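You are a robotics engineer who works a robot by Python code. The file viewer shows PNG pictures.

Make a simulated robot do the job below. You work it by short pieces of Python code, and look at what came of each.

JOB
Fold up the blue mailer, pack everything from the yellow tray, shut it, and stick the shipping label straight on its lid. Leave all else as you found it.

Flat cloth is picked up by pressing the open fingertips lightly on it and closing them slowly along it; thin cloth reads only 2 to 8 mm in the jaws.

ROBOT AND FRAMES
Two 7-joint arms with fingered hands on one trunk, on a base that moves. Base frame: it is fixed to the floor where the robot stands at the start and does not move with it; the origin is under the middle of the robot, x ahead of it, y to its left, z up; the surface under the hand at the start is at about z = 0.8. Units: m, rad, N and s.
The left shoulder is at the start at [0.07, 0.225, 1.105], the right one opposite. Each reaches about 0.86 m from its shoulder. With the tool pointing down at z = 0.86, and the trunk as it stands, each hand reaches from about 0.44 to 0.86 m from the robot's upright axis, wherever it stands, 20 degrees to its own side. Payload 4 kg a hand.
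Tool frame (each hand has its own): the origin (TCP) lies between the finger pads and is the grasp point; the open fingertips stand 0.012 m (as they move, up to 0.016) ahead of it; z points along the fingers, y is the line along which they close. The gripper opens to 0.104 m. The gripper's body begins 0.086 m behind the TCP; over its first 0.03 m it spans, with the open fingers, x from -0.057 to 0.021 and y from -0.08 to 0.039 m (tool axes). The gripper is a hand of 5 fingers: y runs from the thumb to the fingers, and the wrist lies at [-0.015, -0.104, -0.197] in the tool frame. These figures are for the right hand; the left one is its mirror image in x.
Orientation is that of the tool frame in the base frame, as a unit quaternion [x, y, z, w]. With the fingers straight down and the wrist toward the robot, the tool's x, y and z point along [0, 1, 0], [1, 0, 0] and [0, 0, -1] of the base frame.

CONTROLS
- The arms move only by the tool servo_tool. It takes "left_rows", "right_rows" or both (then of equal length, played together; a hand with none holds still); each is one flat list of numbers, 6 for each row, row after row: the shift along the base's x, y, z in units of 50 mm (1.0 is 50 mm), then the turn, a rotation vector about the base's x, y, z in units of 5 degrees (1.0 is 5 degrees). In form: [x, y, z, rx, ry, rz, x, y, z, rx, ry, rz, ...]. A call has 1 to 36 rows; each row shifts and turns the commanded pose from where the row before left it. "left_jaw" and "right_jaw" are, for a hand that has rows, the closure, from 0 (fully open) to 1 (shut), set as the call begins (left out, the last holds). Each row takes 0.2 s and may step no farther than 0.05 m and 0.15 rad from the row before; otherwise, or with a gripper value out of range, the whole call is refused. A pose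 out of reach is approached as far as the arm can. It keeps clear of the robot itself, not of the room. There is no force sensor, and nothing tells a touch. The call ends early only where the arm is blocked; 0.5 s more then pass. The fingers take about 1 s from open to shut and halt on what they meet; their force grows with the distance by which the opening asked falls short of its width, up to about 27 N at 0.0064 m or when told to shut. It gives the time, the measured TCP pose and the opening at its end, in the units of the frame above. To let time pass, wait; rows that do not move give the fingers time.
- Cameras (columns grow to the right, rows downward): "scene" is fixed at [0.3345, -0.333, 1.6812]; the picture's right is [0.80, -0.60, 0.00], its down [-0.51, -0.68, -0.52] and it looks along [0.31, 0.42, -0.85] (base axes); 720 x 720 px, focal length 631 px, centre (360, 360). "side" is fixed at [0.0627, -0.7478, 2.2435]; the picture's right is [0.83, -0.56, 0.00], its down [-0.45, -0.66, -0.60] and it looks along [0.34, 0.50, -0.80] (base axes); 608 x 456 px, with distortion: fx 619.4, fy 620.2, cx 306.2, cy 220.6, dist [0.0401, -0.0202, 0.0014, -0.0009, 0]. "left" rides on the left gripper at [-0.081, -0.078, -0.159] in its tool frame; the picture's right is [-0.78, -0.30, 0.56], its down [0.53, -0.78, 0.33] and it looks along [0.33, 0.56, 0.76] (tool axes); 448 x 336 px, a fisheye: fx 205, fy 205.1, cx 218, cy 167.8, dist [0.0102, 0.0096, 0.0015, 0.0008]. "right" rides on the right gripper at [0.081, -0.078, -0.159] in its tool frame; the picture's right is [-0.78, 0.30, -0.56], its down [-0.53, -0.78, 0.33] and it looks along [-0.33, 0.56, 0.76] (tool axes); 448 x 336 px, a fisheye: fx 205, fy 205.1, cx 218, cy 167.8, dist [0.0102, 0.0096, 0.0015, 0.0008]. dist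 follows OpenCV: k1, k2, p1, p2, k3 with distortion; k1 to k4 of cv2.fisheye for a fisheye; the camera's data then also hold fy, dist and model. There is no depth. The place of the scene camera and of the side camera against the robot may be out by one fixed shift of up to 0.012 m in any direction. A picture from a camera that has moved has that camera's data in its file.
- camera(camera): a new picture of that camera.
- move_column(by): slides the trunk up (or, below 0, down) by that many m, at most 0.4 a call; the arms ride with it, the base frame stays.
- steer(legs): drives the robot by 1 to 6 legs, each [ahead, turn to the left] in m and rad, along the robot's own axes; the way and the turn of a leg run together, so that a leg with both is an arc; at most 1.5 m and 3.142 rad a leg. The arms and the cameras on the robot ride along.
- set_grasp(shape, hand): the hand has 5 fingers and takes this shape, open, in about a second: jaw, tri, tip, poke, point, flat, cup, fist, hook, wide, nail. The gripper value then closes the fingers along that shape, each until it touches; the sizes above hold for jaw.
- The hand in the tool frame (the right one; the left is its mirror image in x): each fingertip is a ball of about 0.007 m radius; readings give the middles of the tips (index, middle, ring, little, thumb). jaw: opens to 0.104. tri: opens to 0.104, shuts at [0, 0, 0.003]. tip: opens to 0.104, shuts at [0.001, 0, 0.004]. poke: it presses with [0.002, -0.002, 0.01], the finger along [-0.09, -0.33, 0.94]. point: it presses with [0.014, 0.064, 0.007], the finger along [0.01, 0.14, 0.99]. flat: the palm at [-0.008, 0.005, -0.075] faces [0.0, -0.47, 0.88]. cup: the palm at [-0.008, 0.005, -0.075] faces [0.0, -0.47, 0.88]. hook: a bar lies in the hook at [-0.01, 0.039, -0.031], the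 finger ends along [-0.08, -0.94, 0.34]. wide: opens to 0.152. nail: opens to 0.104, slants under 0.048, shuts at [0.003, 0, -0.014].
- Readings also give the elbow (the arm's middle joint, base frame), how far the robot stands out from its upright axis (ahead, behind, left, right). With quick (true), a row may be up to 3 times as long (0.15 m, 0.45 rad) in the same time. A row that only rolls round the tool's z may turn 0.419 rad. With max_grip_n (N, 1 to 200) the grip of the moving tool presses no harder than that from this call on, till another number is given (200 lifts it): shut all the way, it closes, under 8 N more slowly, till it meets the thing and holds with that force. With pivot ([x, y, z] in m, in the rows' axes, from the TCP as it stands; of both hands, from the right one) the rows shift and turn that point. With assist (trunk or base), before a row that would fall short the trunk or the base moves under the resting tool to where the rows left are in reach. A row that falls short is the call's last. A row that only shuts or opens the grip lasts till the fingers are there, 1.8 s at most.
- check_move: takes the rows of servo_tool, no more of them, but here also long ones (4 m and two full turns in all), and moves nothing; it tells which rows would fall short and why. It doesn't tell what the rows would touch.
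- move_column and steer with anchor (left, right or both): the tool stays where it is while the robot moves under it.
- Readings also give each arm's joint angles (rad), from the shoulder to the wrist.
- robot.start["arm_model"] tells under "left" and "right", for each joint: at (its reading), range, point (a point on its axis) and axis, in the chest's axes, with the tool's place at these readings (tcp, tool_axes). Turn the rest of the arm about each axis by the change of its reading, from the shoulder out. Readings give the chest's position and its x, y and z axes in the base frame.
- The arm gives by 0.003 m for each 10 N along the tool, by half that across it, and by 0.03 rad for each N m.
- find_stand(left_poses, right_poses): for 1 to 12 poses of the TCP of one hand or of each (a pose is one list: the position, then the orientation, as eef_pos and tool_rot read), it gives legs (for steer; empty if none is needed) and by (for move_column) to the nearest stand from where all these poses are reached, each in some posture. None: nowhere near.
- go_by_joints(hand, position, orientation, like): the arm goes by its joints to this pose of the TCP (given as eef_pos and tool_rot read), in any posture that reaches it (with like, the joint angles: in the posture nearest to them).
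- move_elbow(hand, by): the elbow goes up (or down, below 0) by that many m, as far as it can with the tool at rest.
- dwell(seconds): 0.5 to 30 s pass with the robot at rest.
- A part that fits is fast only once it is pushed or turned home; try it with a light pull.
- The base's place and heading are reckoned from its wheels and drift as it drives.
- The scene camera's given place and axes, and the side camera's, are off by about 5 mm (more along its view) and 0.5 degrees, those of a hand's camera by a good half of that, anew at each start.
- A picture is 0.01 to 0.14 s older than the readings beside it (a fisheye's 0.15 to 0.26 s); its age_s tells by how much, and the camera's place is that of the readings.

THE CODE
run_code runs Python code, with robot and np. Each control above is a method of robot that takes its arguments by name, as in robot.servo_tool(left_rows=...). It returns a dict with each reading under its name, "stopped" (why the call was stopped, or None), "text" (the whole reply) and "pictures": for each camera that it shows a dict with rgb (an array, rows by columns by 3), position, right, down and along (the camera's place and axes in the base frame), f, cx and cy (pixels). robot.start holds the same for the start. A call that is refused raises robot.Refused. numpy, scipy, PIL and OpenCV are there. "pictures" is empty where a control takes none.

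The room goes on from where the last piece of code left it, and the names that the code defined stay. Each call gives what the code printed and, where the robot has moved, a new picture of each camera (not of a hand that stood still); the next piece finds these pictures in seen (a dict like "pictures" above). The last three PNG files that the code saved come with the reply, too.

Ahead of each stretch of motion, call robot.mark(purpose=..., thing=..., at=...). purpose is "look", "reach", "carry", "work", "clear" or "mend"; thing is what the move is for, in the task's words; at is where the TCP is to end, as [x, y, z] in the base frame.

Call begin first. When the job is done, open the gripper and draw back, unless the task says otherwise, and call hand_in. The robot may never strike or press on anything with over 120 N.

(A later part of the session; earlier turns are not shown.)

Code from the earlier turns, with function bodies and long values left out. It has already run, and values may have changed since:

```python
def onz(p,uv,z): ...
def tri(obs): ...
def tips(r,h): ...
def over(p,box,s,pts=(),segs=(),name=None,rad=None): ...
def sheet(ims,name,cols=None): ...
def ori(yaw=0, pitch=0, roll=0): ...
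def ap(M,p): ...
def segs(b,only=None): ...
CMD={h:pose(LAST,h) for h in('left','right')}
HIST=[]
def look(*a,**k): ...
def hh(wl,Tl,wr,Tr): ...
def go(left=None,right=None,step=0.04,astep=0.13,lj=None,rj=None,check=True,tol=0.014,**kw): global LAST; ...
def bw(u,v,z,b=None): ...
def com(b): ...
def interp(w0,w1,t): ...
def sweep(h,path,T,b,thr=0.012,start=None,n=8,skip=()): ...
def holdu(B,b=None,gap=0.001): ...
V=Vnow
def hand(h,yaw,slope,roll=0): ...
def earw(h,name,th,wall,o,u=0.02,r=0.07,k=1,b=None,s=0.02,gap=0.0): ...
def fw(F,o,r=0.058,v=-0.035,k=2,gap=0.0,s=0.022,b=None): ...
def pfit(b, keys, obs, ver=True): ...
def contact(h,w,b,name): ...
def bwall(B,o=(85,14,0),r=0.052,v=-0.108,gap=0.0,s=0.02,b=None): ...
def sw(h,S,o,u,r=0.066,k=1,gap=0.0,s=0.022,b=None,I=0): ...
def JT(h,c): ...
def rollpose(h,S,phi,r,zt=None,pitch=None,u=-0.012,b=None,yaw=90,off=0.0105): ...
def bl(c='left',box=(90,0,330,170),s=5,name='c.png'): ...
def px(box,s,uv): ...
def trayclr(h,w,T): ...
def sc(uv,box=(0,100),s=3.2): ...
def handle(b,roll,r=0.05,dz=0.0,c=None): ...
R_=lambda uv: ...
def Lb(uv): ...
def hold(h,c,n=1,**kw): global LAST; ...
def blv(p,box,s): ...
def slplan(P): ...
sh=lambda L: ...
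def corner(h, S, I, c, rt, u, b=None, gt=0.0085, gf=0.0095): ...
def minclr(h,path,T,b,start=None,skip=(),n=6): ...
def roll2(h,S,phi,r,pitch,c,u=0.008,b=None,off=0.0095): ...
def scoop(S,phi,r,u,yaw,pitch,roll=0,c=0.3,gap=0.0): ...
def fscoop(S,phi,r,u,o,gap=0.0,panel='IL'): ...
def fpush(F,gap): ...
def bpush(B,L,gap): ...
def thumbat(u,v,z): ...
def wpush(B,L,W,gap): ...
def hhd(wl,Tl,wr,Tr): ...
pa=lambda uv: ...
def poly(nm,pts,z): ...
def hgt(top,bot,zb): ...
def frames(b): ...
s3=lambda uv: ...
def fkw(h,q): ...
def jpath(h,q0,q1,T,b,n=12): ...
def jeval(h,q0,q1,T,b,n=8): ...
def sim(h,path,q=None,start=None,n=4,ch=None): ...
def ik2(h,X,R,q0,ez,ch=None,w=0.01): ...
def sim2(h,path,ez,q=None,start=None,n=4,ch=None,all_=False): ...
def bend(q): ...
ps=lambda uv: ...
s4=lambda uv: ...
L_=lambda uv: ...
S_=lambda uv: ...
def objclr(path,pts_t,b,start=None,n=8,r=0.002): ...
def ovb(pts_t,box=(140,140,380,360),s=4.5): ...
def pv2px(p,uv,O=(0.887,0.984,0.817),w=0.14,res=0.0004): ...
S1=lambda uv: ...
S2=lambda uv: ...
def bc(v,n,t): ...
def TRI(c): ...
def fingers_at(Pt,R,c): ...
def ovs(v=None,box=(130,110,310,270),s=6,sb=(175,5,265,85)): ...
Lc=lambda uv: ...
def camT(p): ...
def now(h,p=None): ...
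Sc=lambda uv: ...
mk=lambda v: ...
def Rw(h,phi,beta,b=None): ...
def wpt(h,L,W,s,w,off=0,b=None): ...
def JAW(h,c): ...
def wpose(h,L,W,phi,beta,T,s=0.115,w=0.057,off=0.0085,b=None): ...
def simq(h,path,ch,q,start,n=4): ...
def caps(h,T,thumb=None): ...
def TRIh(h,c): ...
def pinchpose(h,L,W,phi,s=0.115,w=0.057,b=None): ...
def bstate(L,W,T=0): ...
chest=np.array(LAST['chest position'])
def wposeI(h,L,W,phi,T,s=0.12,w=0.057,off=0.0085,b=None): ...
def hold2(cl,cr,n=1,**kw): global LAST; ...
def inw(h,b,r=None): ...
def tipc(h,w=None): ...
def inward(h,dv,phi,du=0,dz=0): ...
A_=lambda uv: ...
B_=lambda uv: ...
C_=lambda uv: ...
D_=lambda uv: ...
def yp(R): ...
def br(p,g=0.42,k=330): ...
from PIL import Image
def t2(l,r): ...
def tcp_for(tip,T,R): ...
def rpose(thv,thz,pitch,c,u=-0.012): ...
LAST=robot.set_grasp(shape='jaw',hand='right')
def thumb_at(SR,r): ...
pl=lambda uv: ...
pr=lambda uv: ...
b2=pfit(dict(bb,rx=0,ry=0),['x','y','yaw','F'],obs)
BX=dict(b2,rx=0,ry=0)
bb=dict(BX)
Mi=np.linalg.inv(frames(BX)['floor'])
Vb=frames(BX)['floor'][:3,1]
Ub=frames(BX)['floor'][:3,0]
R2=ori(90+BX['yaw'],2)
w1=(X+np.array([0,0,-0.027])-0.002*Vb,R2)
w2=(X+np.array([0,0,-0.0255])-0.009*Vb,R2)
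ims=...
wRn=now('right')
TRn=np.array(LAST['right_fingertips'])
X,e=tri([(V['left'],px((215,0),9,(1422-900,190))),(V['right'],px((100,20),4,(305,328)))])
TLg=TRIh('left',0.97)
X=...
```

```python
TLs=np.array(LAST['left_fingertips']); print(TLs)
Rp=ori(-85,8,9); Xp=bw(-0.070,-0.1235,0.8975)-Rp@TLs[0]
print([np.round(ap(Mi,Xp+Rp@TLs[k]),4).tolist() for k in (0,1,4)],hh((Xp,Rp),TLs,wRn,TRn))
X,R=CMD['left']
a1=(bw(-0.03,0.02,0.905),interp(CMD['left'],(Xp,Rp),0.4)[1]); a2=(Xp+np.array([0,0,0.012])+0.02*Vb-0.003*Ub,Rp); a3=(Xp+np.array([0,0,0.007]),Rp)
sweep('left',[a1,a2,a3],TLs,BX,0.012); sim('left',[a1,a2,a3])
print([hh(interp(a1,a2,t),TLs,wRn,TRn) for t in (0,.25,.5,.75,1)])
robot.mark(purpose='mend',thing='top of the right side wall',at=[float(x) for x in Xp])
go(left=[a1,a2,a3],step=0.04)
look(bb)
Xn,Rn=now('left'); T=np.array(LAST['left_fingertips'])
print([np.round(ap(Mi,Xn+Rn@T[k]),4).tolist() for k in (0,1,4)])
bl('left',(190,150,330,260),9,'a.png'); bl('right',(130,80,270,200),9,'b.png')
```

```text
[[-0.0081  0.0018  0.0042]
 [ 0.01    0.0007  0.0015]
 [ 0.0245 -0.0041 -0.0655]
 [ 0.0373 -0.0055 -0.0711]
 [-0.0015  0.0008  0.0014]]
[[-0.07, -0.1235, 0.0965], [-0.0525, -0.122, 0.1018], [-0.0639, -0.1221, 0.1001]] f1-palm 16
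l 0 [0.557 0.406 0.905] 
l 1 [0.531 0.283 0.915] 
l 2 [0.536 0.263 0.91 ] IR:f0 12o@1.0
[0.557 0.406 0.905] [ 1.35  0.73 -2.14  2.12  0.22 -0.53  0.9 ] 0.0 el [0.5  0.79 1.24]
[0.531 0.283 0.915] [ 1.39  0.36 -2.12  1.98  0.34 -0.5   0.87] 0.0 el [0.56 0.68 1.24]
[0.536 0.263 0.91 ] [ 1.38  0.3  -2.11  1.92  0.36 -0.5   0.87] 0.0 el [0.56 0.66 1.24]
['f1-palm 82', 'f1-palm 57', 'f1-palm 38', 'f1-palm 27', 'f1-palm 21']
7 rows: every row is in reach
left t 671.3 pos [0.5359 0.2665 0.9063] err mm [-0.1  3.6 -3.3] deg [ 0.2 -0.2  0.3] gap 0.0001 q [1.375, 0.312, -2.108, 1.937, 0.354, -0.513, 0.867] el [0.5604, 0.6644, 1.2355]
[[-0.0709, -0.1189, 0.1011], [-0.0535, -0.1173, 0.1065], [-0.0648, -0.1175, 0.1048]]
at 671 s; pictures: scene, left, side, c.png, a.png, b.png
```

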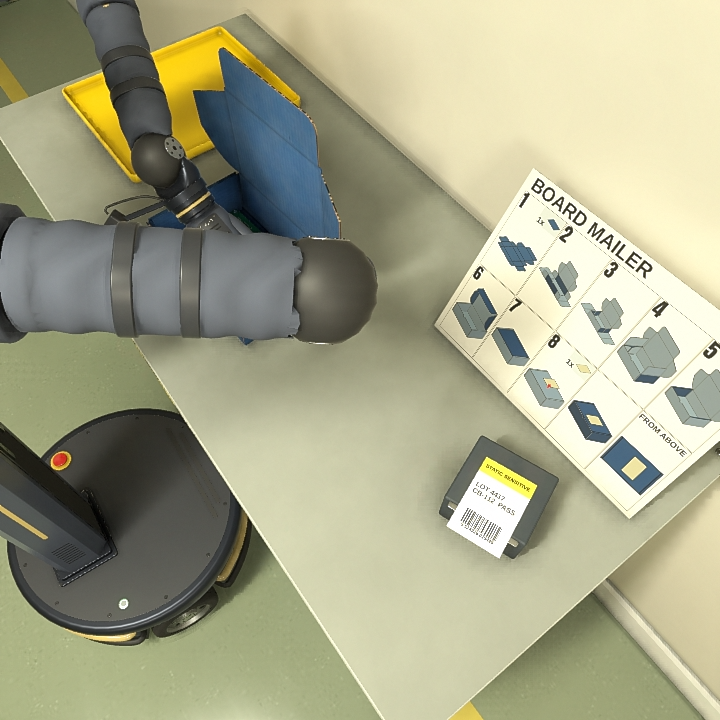

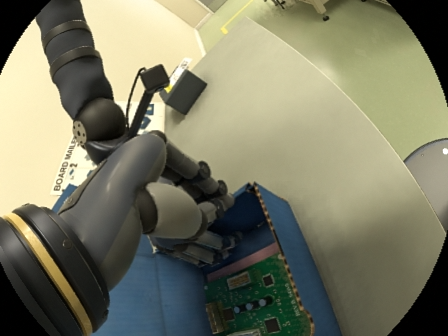

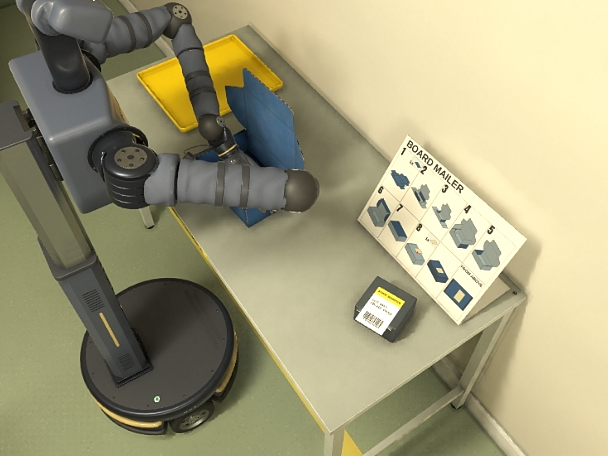

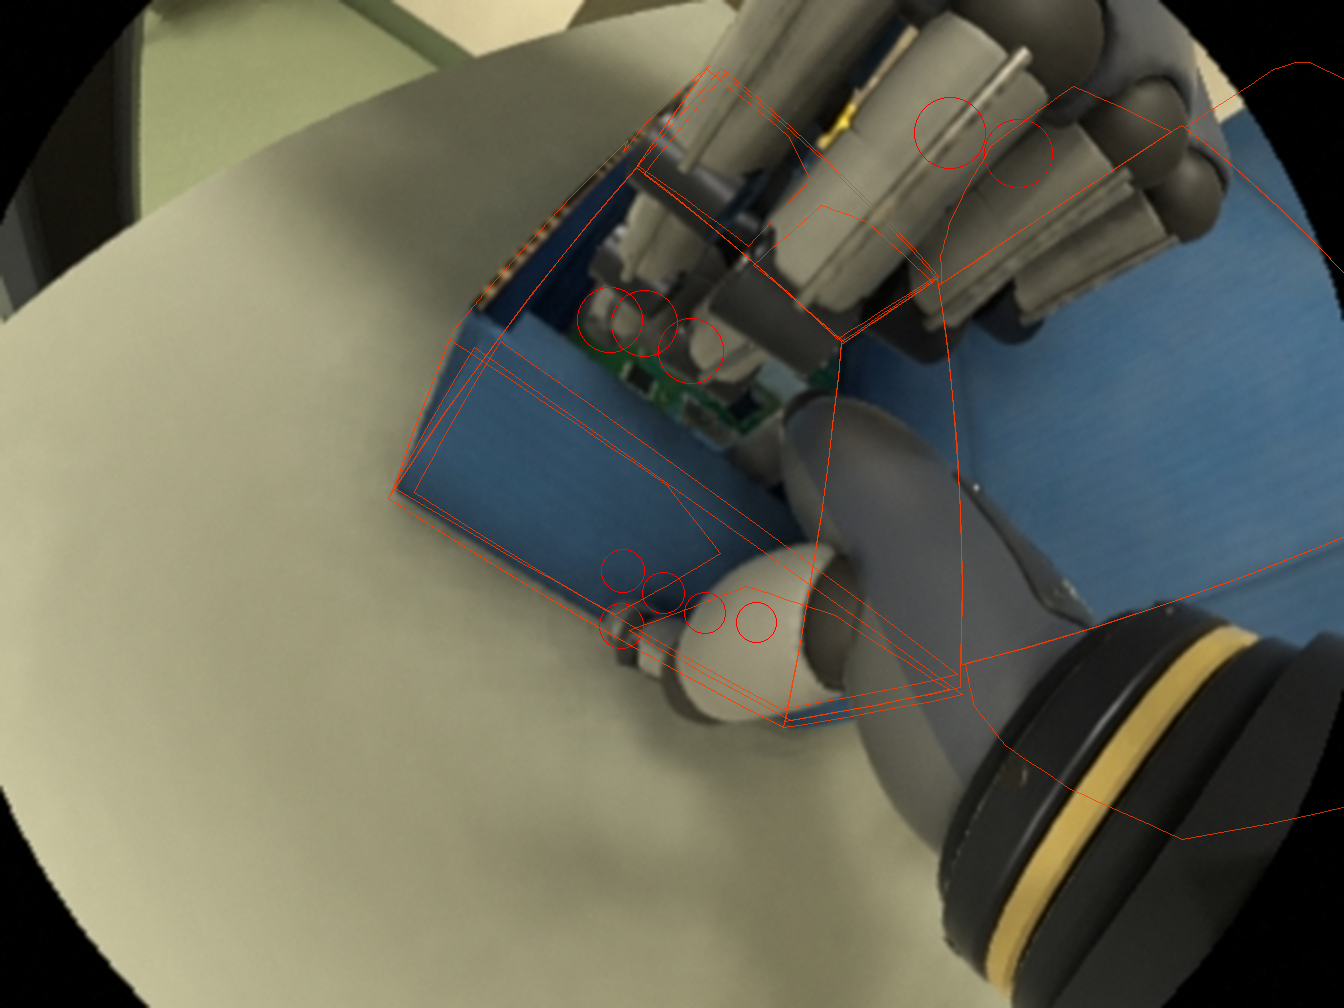

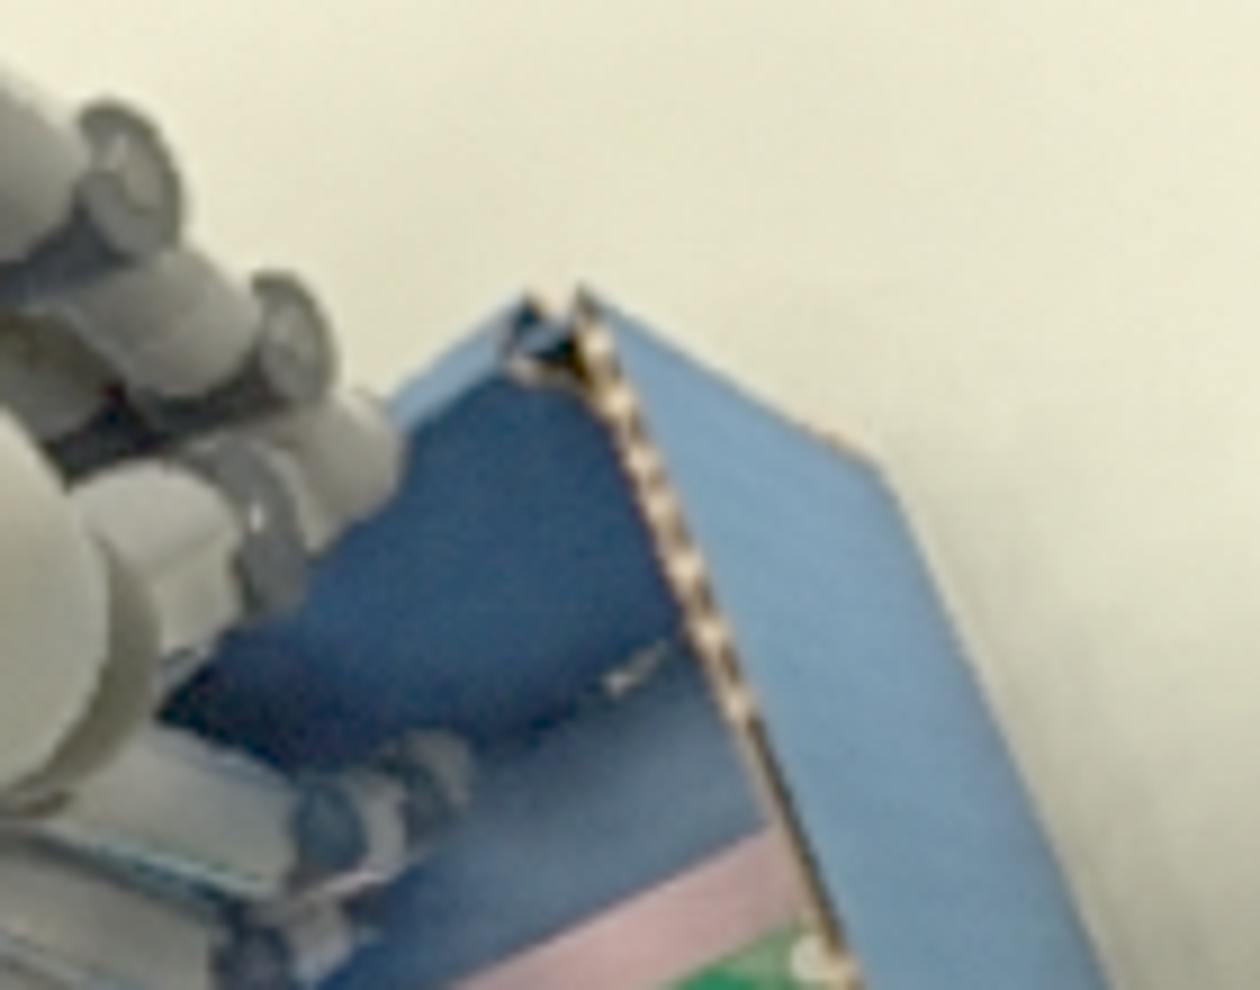

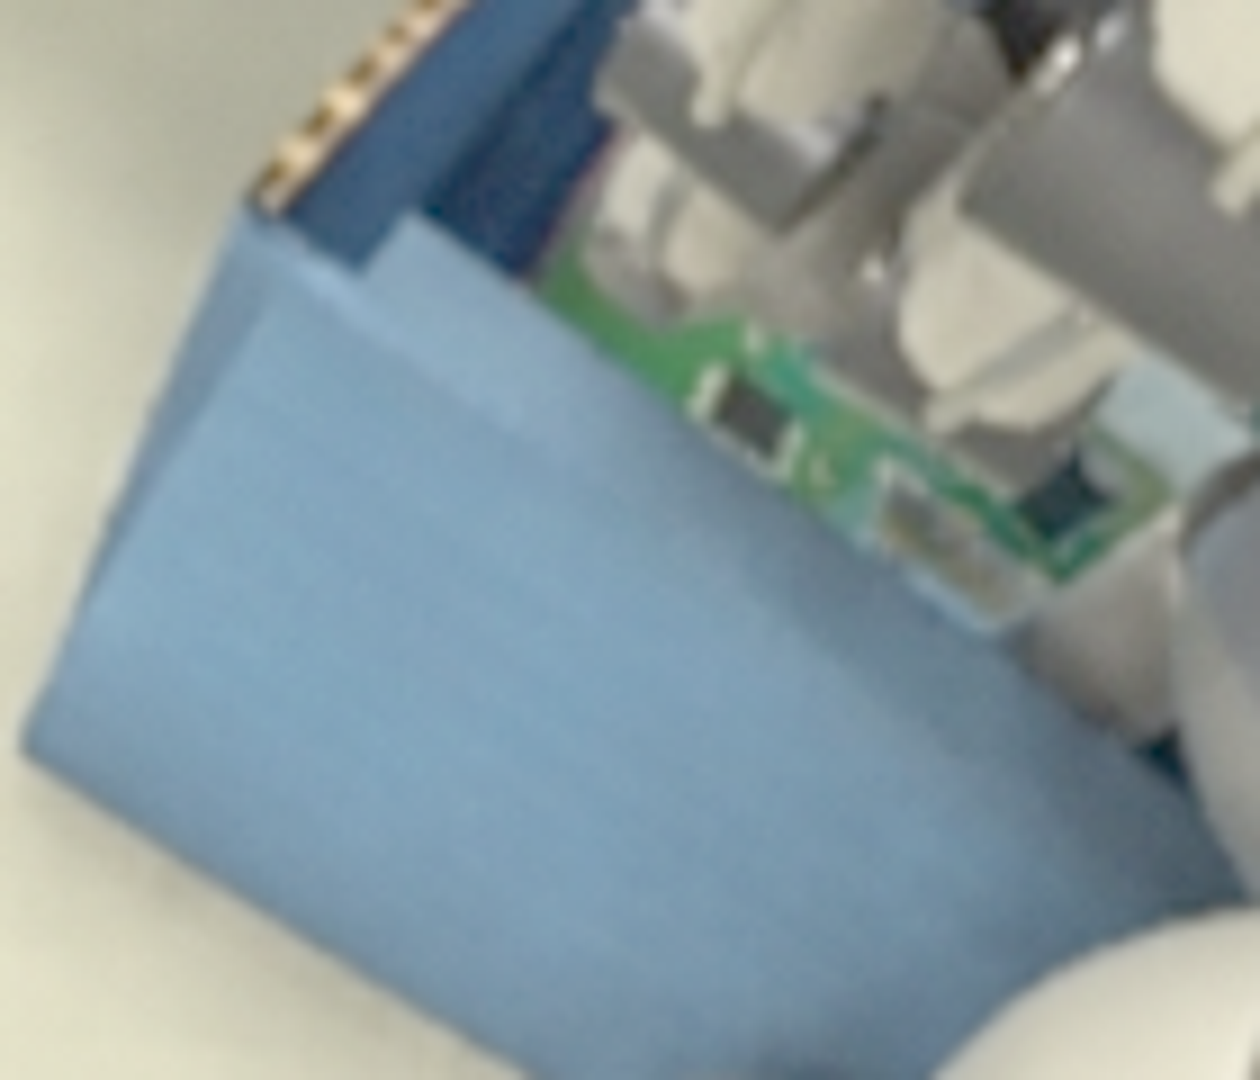

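```python
def corner(l,r):
    X,e=tri([(V['left'],px((190,150),9,l)),(V['right'],px((130,80),9,r))]); q=ap(Mi,X); print(np.round(q,4),np.round(e,1).tolist()); return q
q=corner((503,362),(412,210))
X,R=CMD['left']
dv=(q[1]-0.002)-(-0.1189); dz=(q[2]+0.007)-0.1011
print(dv,dz)
go(left=[(X+dv*Vb+np.array([0,0,dz+0.003]),R,0.006),(X+dv*Vb+np.array([0,0,dz-0.008]),R,0.004)],check=False)
look(bb)
Xn,Rn=now('left'); T=np.array(LAST['left_fingertips'])
print([np.round(ap(Mi,Xn+Rn@T[k]),4).tolist() for k in (0,1,4)],LAST['right_fingertips'],LAST['right_eef_pos'])
bl('left',(190,150,330,260),9,'a.png'); bl('right',(130,80,270,200),9,'b.png')
```

```text
[-0.0859 -0.1239  0.0916] [[-0.7, 0.6], [-1.3, -0.2]]
-0.006958589041347246 -0.0024949546509915044
left t 672.8 pos [0.5355 0.2553 0.9004] err mm [-1.1 -0.7  1.3] deg [ 0.2 -0.2  0.4] gap 0.0001 q [1.351, 0.281, -2.1, 1.897, 0.353, -0.51, 0.864] el [0.56, 0.6542, 1.2261]
[[-0.0694, -0.13, 0.0955], [-0.0519, -0.1274, 0.0988], [-0.0623, -0.1267, 0.0979]] [[0.0061, 0.0137, 0.0025], [-0.0118, 0.0152, 0.0024], [-0.0272, 0.0147, -0.0009], [-0.0425, 0.0155, -0.0113], [0.0003, -0.0046, 0.0004]] [0.5921, 0.2518, 0.8243]
at 673 s; pictures: scene, left, side, c.png, a.png, b.png
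```

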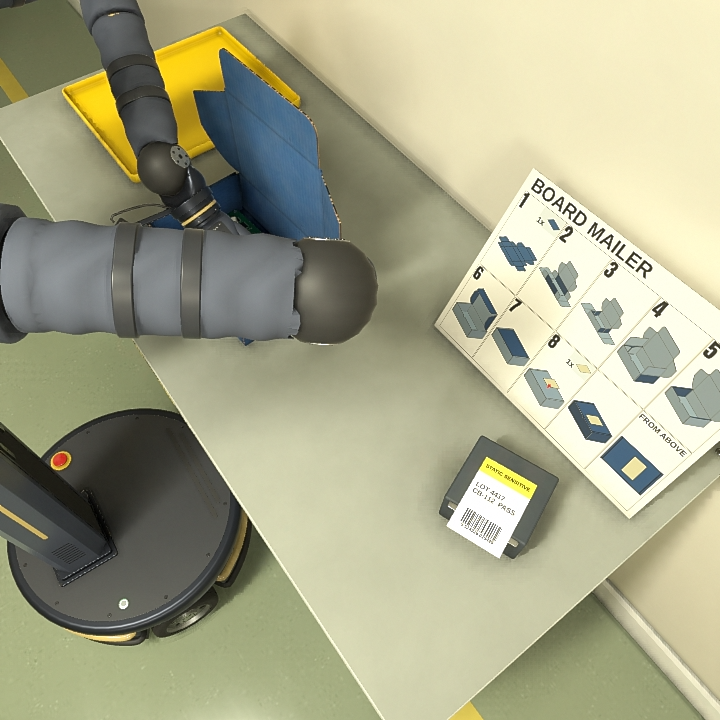

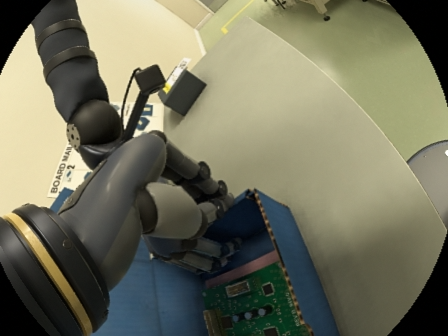

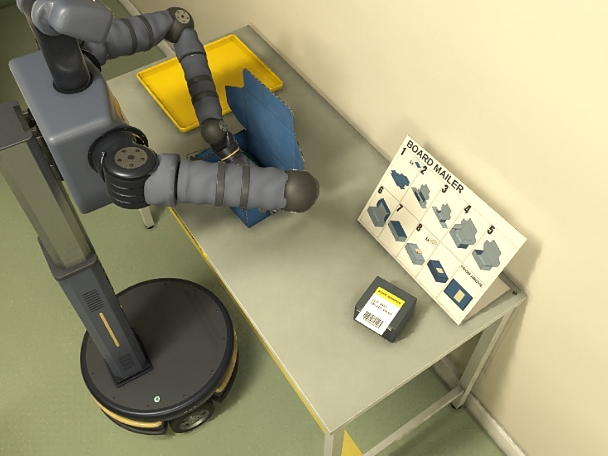

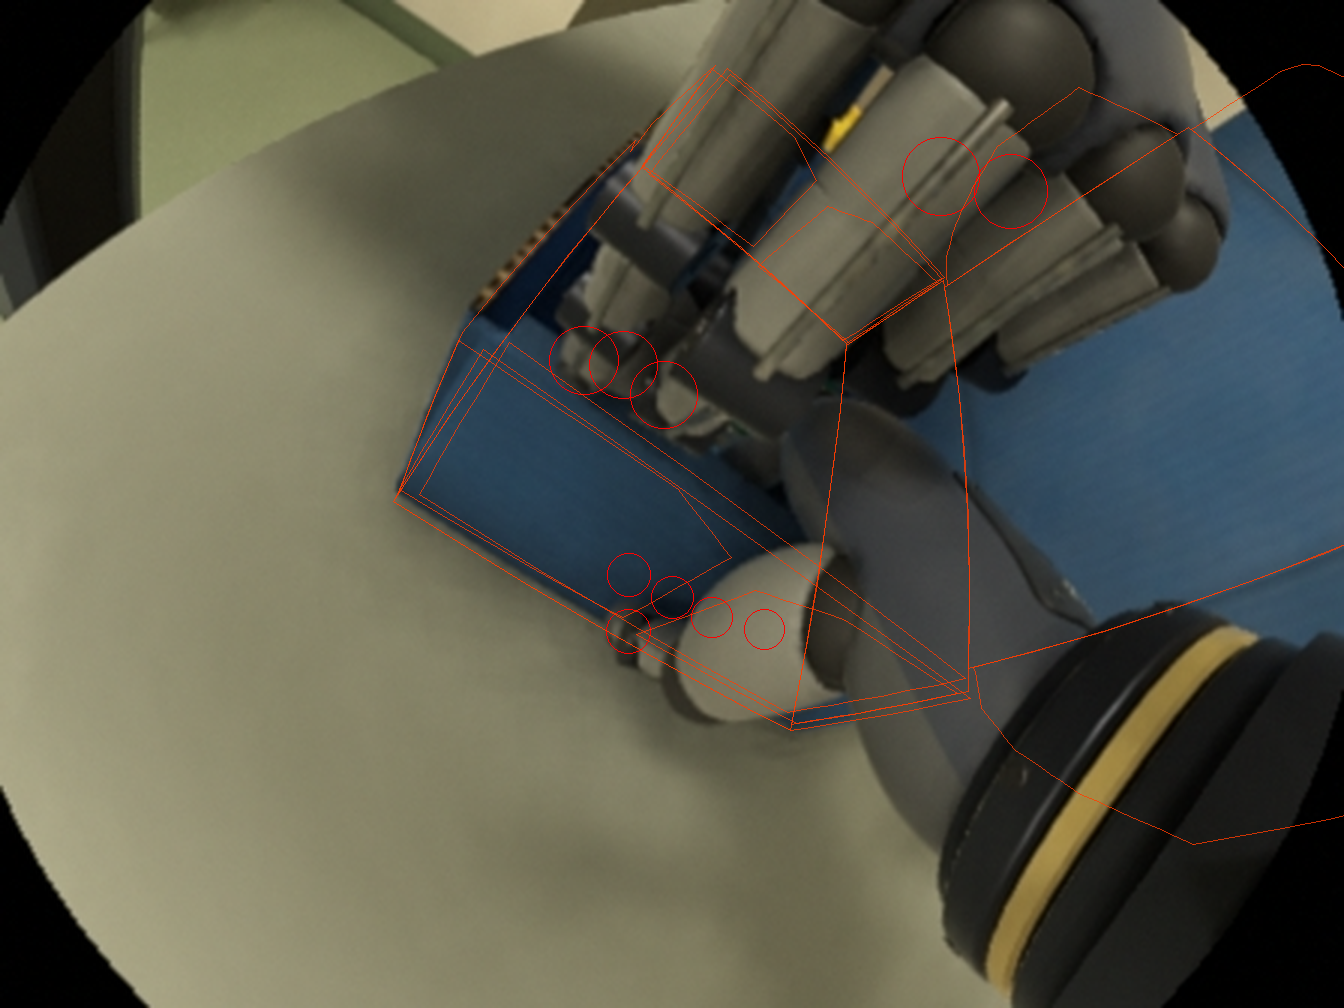

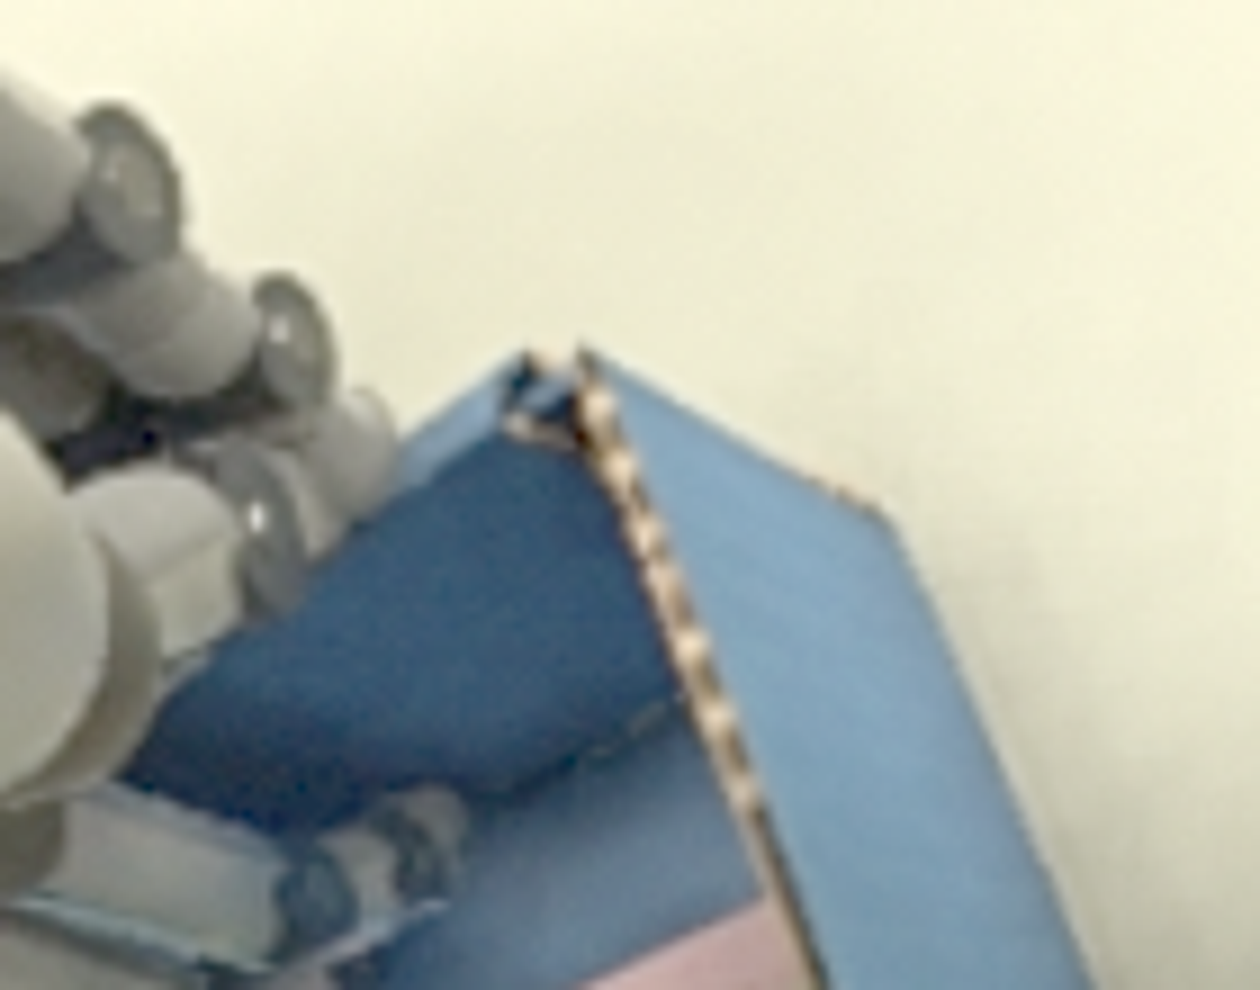

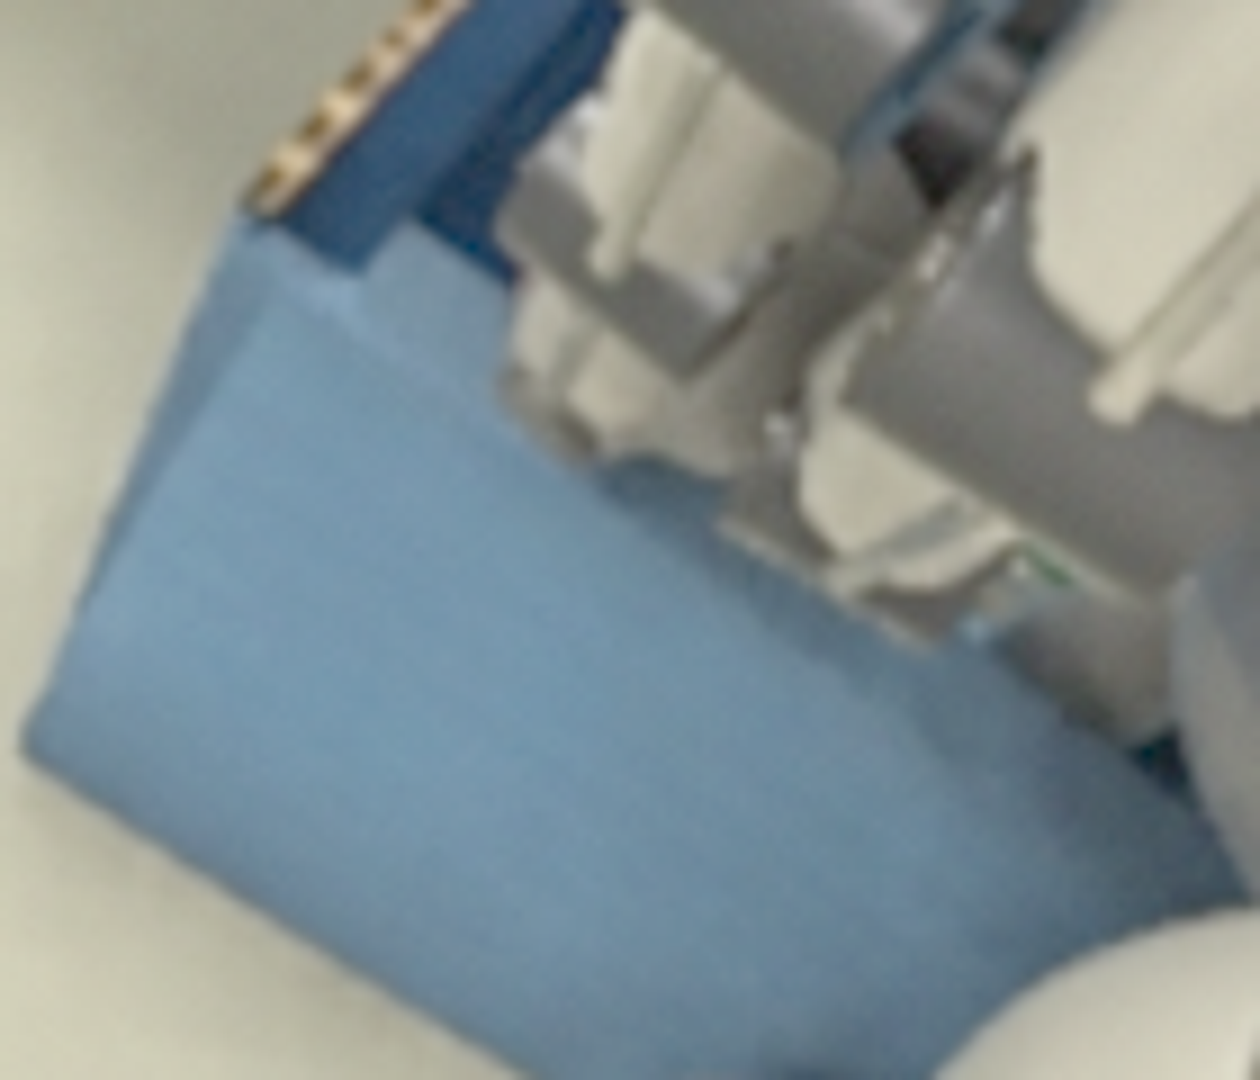

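```python
X,R=CMD['left']
go(left=[(X+0.002*Vb+np.array([0,0,-0.004]),R,0.003)],check=False)
look(bb); Va=V; print(LAST['right_fingertips'])
hold('right',0.74,3)
X,R=CMD['left']
go(left=[(X+np.array([0,0,0.022]),R,0.008)],check=False)
look(bb); print(LAST['right_fingertips'],LAST['right_finger_gap'])
ims=[Image.fromarray(br(p,0.45,330)['rgb']).crop((200,165,300,275)).resize((900,990),Image.BICUBIC) for p in (Va['left'],V['left'])]
sheet(ims,'a.png'); bl('right',(130,80,270,200),7,'b.png')
```

```text
left t 673.4 pos [0.5358 0.2547 0.8989] err mm [-0.6 -3.3  3.8] deg [-0.1 -0.2  0.2] gap 0.0001 q [1.342, 0.284, -2.098, 1.897, 0.344, -0.51, 0.864] el [0.56, 0.6559, 1.2261]
[[0.0061, 0.0137, 0.0025], [-0.0118, 0.0152, 0.0024], [-0.0272, 0.0147, -0.0009], [-0.0425, 0.0155, -0.0113], [0.0003, -0.0046, 0.0004]]
t 675.3 None [0.5921, 0.252, 0.8244] 0.0321 [[0.0061, 0.0237, 0.0043], [-0.0108, 0.0227, 0.0036], [-0.0275, 0.0215, 0.0012], [-0.0413, 0.0235, -0.012], [0.0, -0.0213, 0.0031]]
left t 676.4 pos [0.5363 0.2567 0.9171] err mm [-0.1 -1.3 -0. ] deg [ 0.4 -0.3  0.4] gap 0.0001 q [1.396, 0.29, -2.094, 1.939, 0.394, -0.527, 0.859] el [0.5644, 0.656, 1.2453]
[[0.0059, 0.0211, 0.0036], [-0.0108, 0.0211, 0.0038], [-0.0283, 0.0208, 0.0007], [-0.0413, 0.0235, -0.012], [0.0, -0.0213, 0.0031]] 0.0283
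at 679 s; pictures: scene, right, left, side, c.png, a.png, b.png
```

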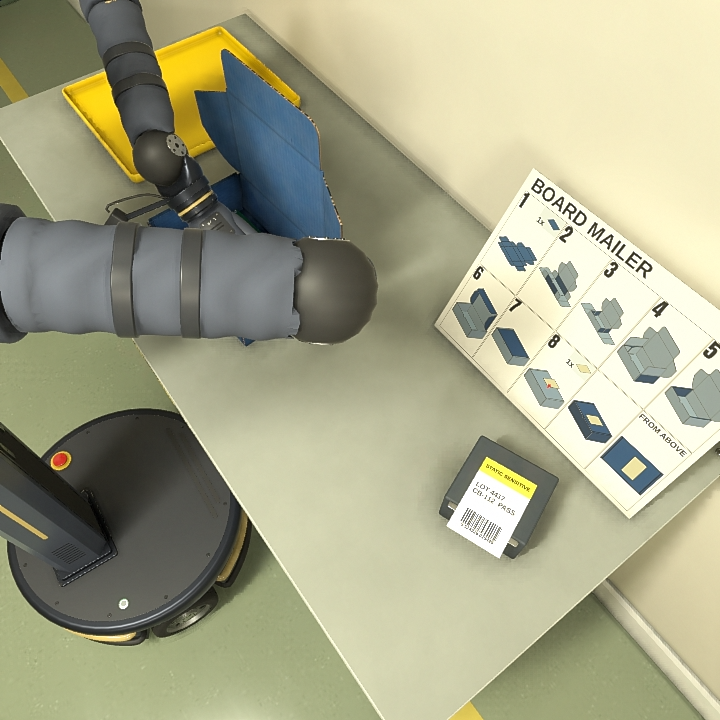

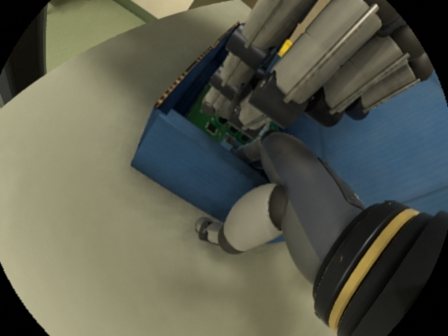

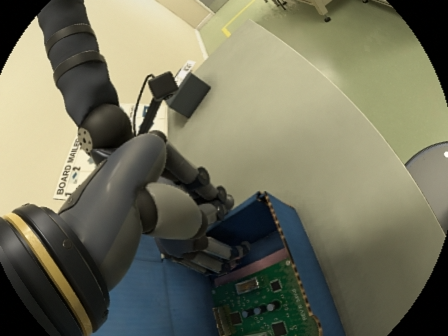

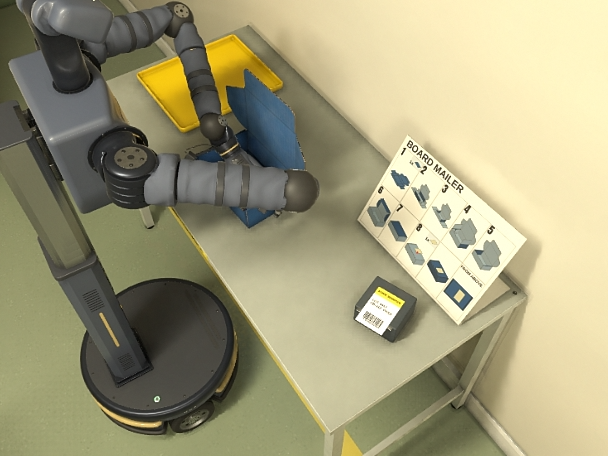

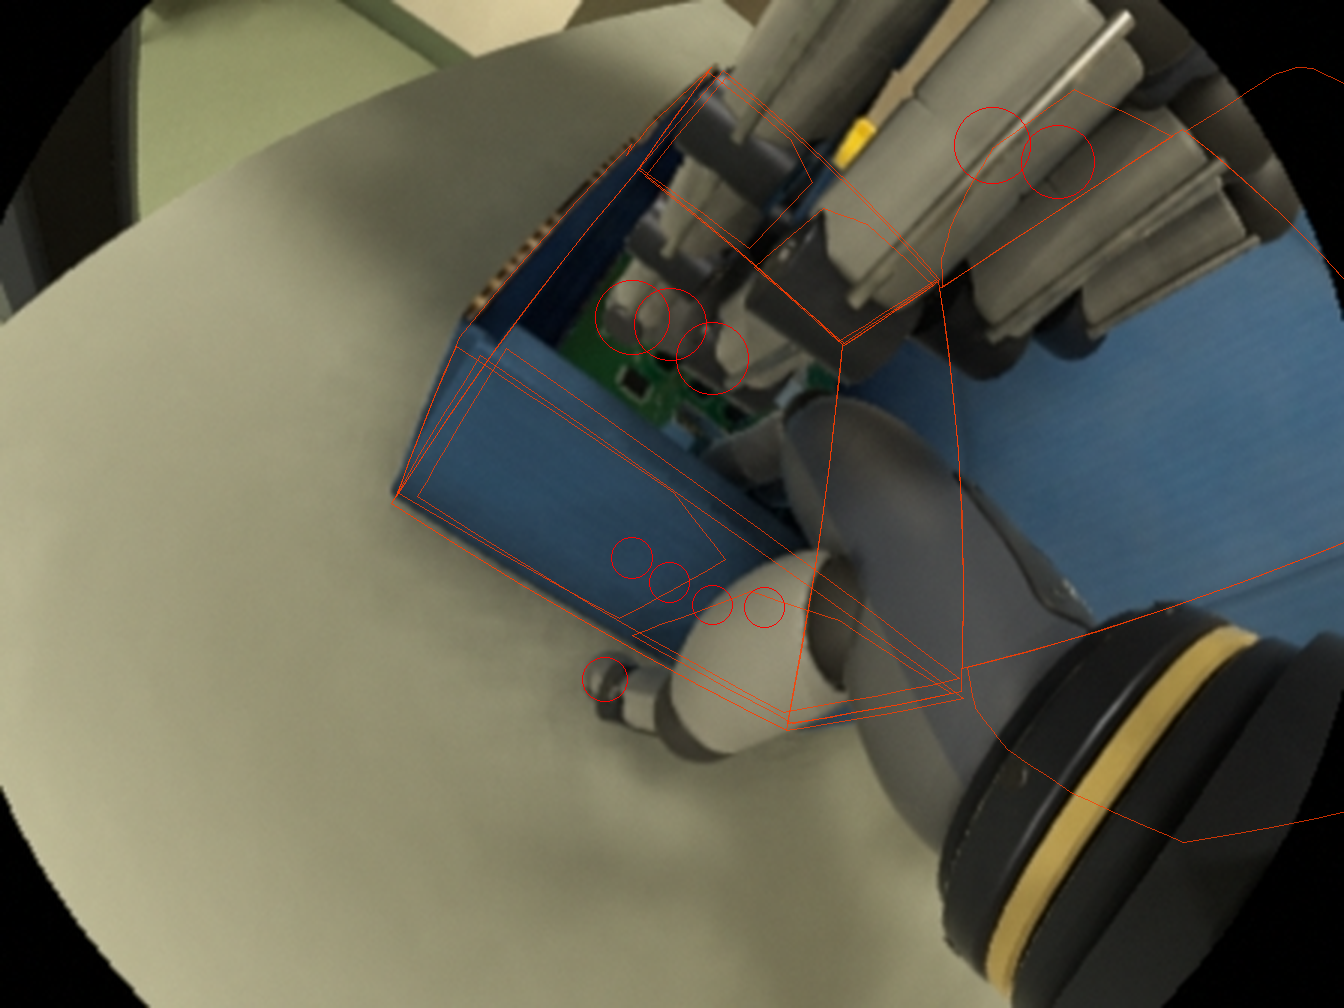

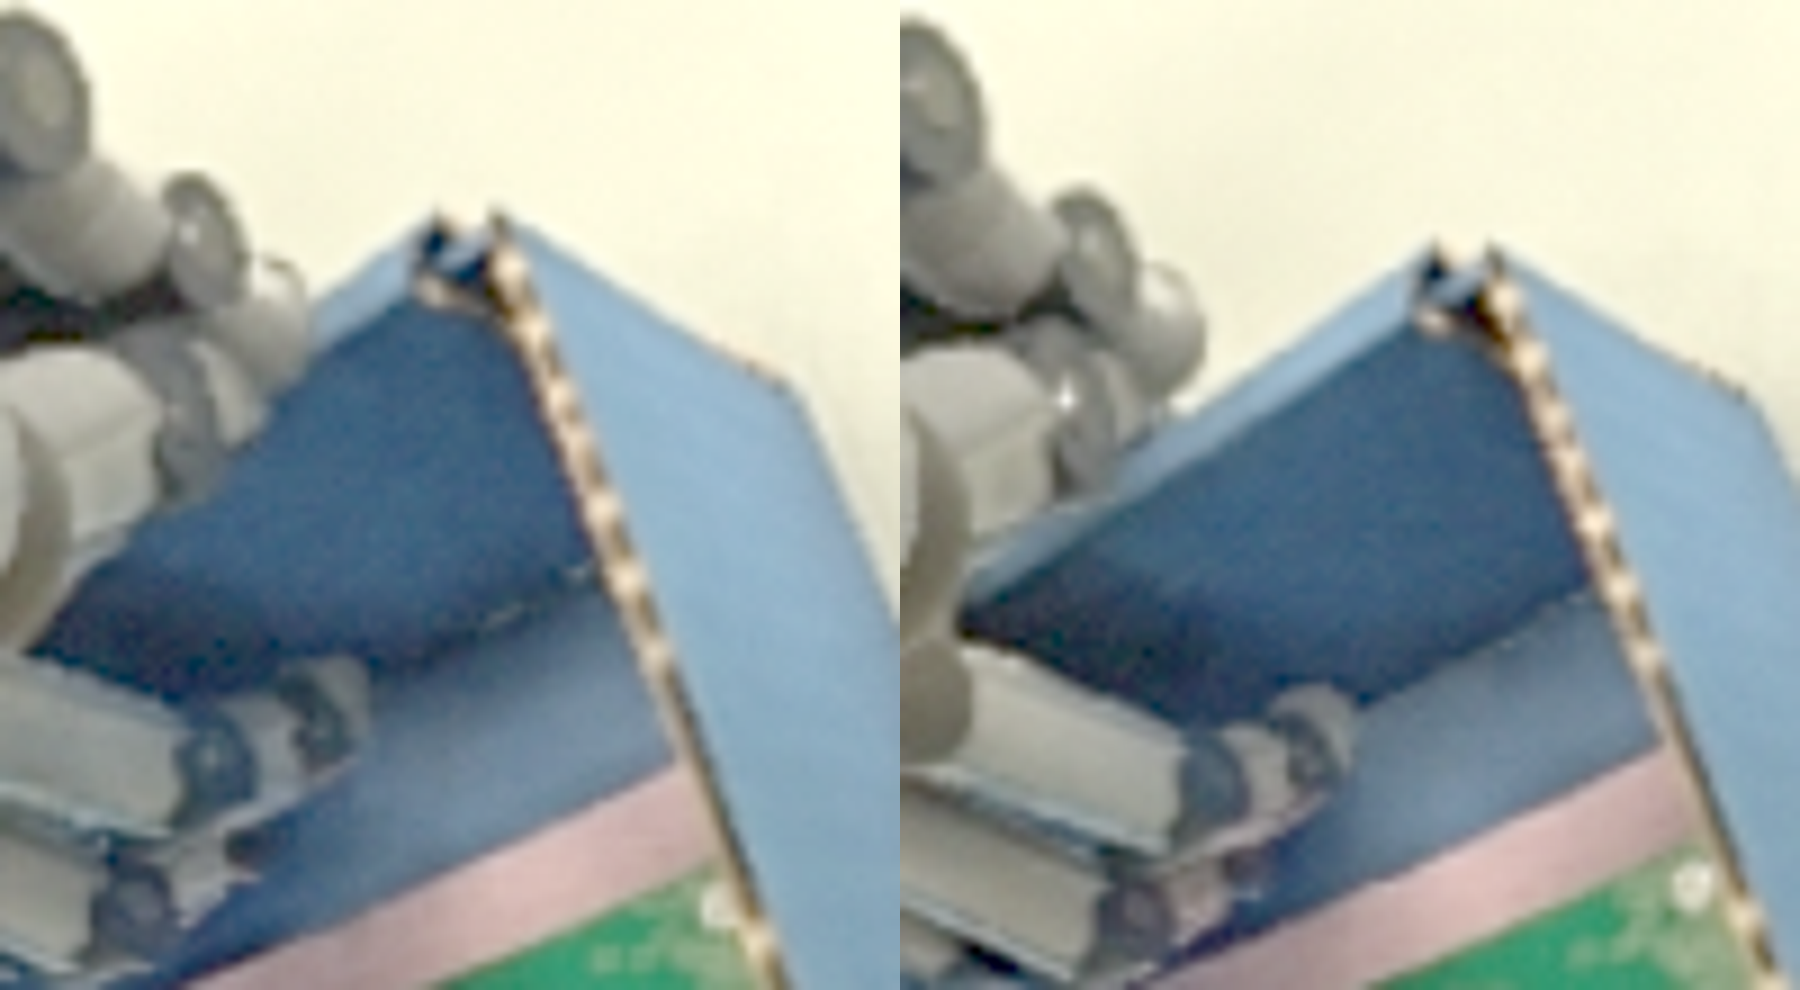

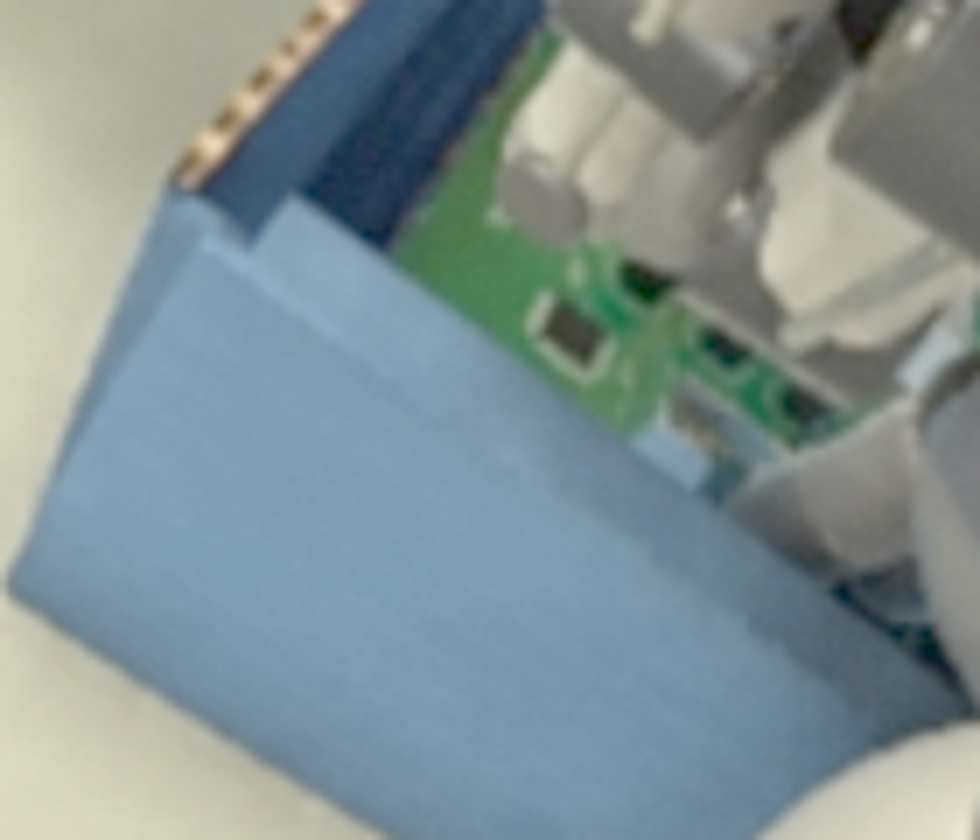

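```python
TLs=np.array(LAST['left_fingertips']); print(TLs)
Rh=ori(-64,5,6); Xh=bw(0.008,0.056,0.829)-Rh@np.array([0,0,0.003])
a2=(bw(-0.035,-0.04,0.912),interp(CMD['left'],(Xh,Rh),0.55)[1]); a3=(Xh+np.array([0,0,0.025]),Rh)
sweep('left',[a2,a3],TLs,BX,0.012)
XR_,RR_=CMD['right']; rr0=(XR_+0.004*Vb+np.array([0,0,0.014]),RR_); rr=(XR_+0.0075*Vb+np.array([0,0,0.027]),RR_)
robot.mark(purpose='mend',thing='circuit board, back to the middle of the mailer',at=[float(x) for x in Xh-0.028*Vb])
go(left=[a2,a3],right=[rr0,rr],step=0.035,max_grip_n=4)
look(bb)
over(br(V['left'],0.6,290),(120,0,380,336),4.5,np.vstack([tips(LAST,'left'),tips(LAST,'right')]),segs(bb,['F','B','floor','L']),'a.png',rad=.007)
over(br(V['right'],0.6,290),(100,20,360,280),5,np.vstack([tips(LAST,'left'),tips(LAST,'right')]),segs(bb,['F','B','floor','L']),'b.png',rad=.007)
```

```text
[[-0.0081  0.0012  0.0031]
 [ 0.0092 -0.0004  0.003 ]
 [ 0.0252 -0.0063 -0.0598]
 [ 0.0362 -0.0071 -0.0658]
 [-0.0011 -0.0018  0.0019]]
l 0 [0.557 0.346 0.912] 
l 1 [0.591 0.445 0.857] 
7 rows: every row is in reach
left t 682.6 pos [0.5886 0.4445 0.8568] err mm [-2.7 -0.8 -0.2] deg [-0.  -0.1  0.1] gap 0.0001 q [1.241, 0.784, -2.096, 1.951, 0.199, -0.435, 0.932] el [0.4846, 0.8029, 1.2221]
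right t 682.6 pos [0.5911 0.2579 0.8532] err mm [-0.3 -1.6 -1.7] deg [0.1 0.  0.1] gap 0.0285 q [1.503, 0.546, -2.367, 1.616, -0.515, 0.363, 1.531] el [0.5035, -0.0292, 1.2729]
at 685 s; pictures: scene, right, left, side, c.png, a.png, b.png
```

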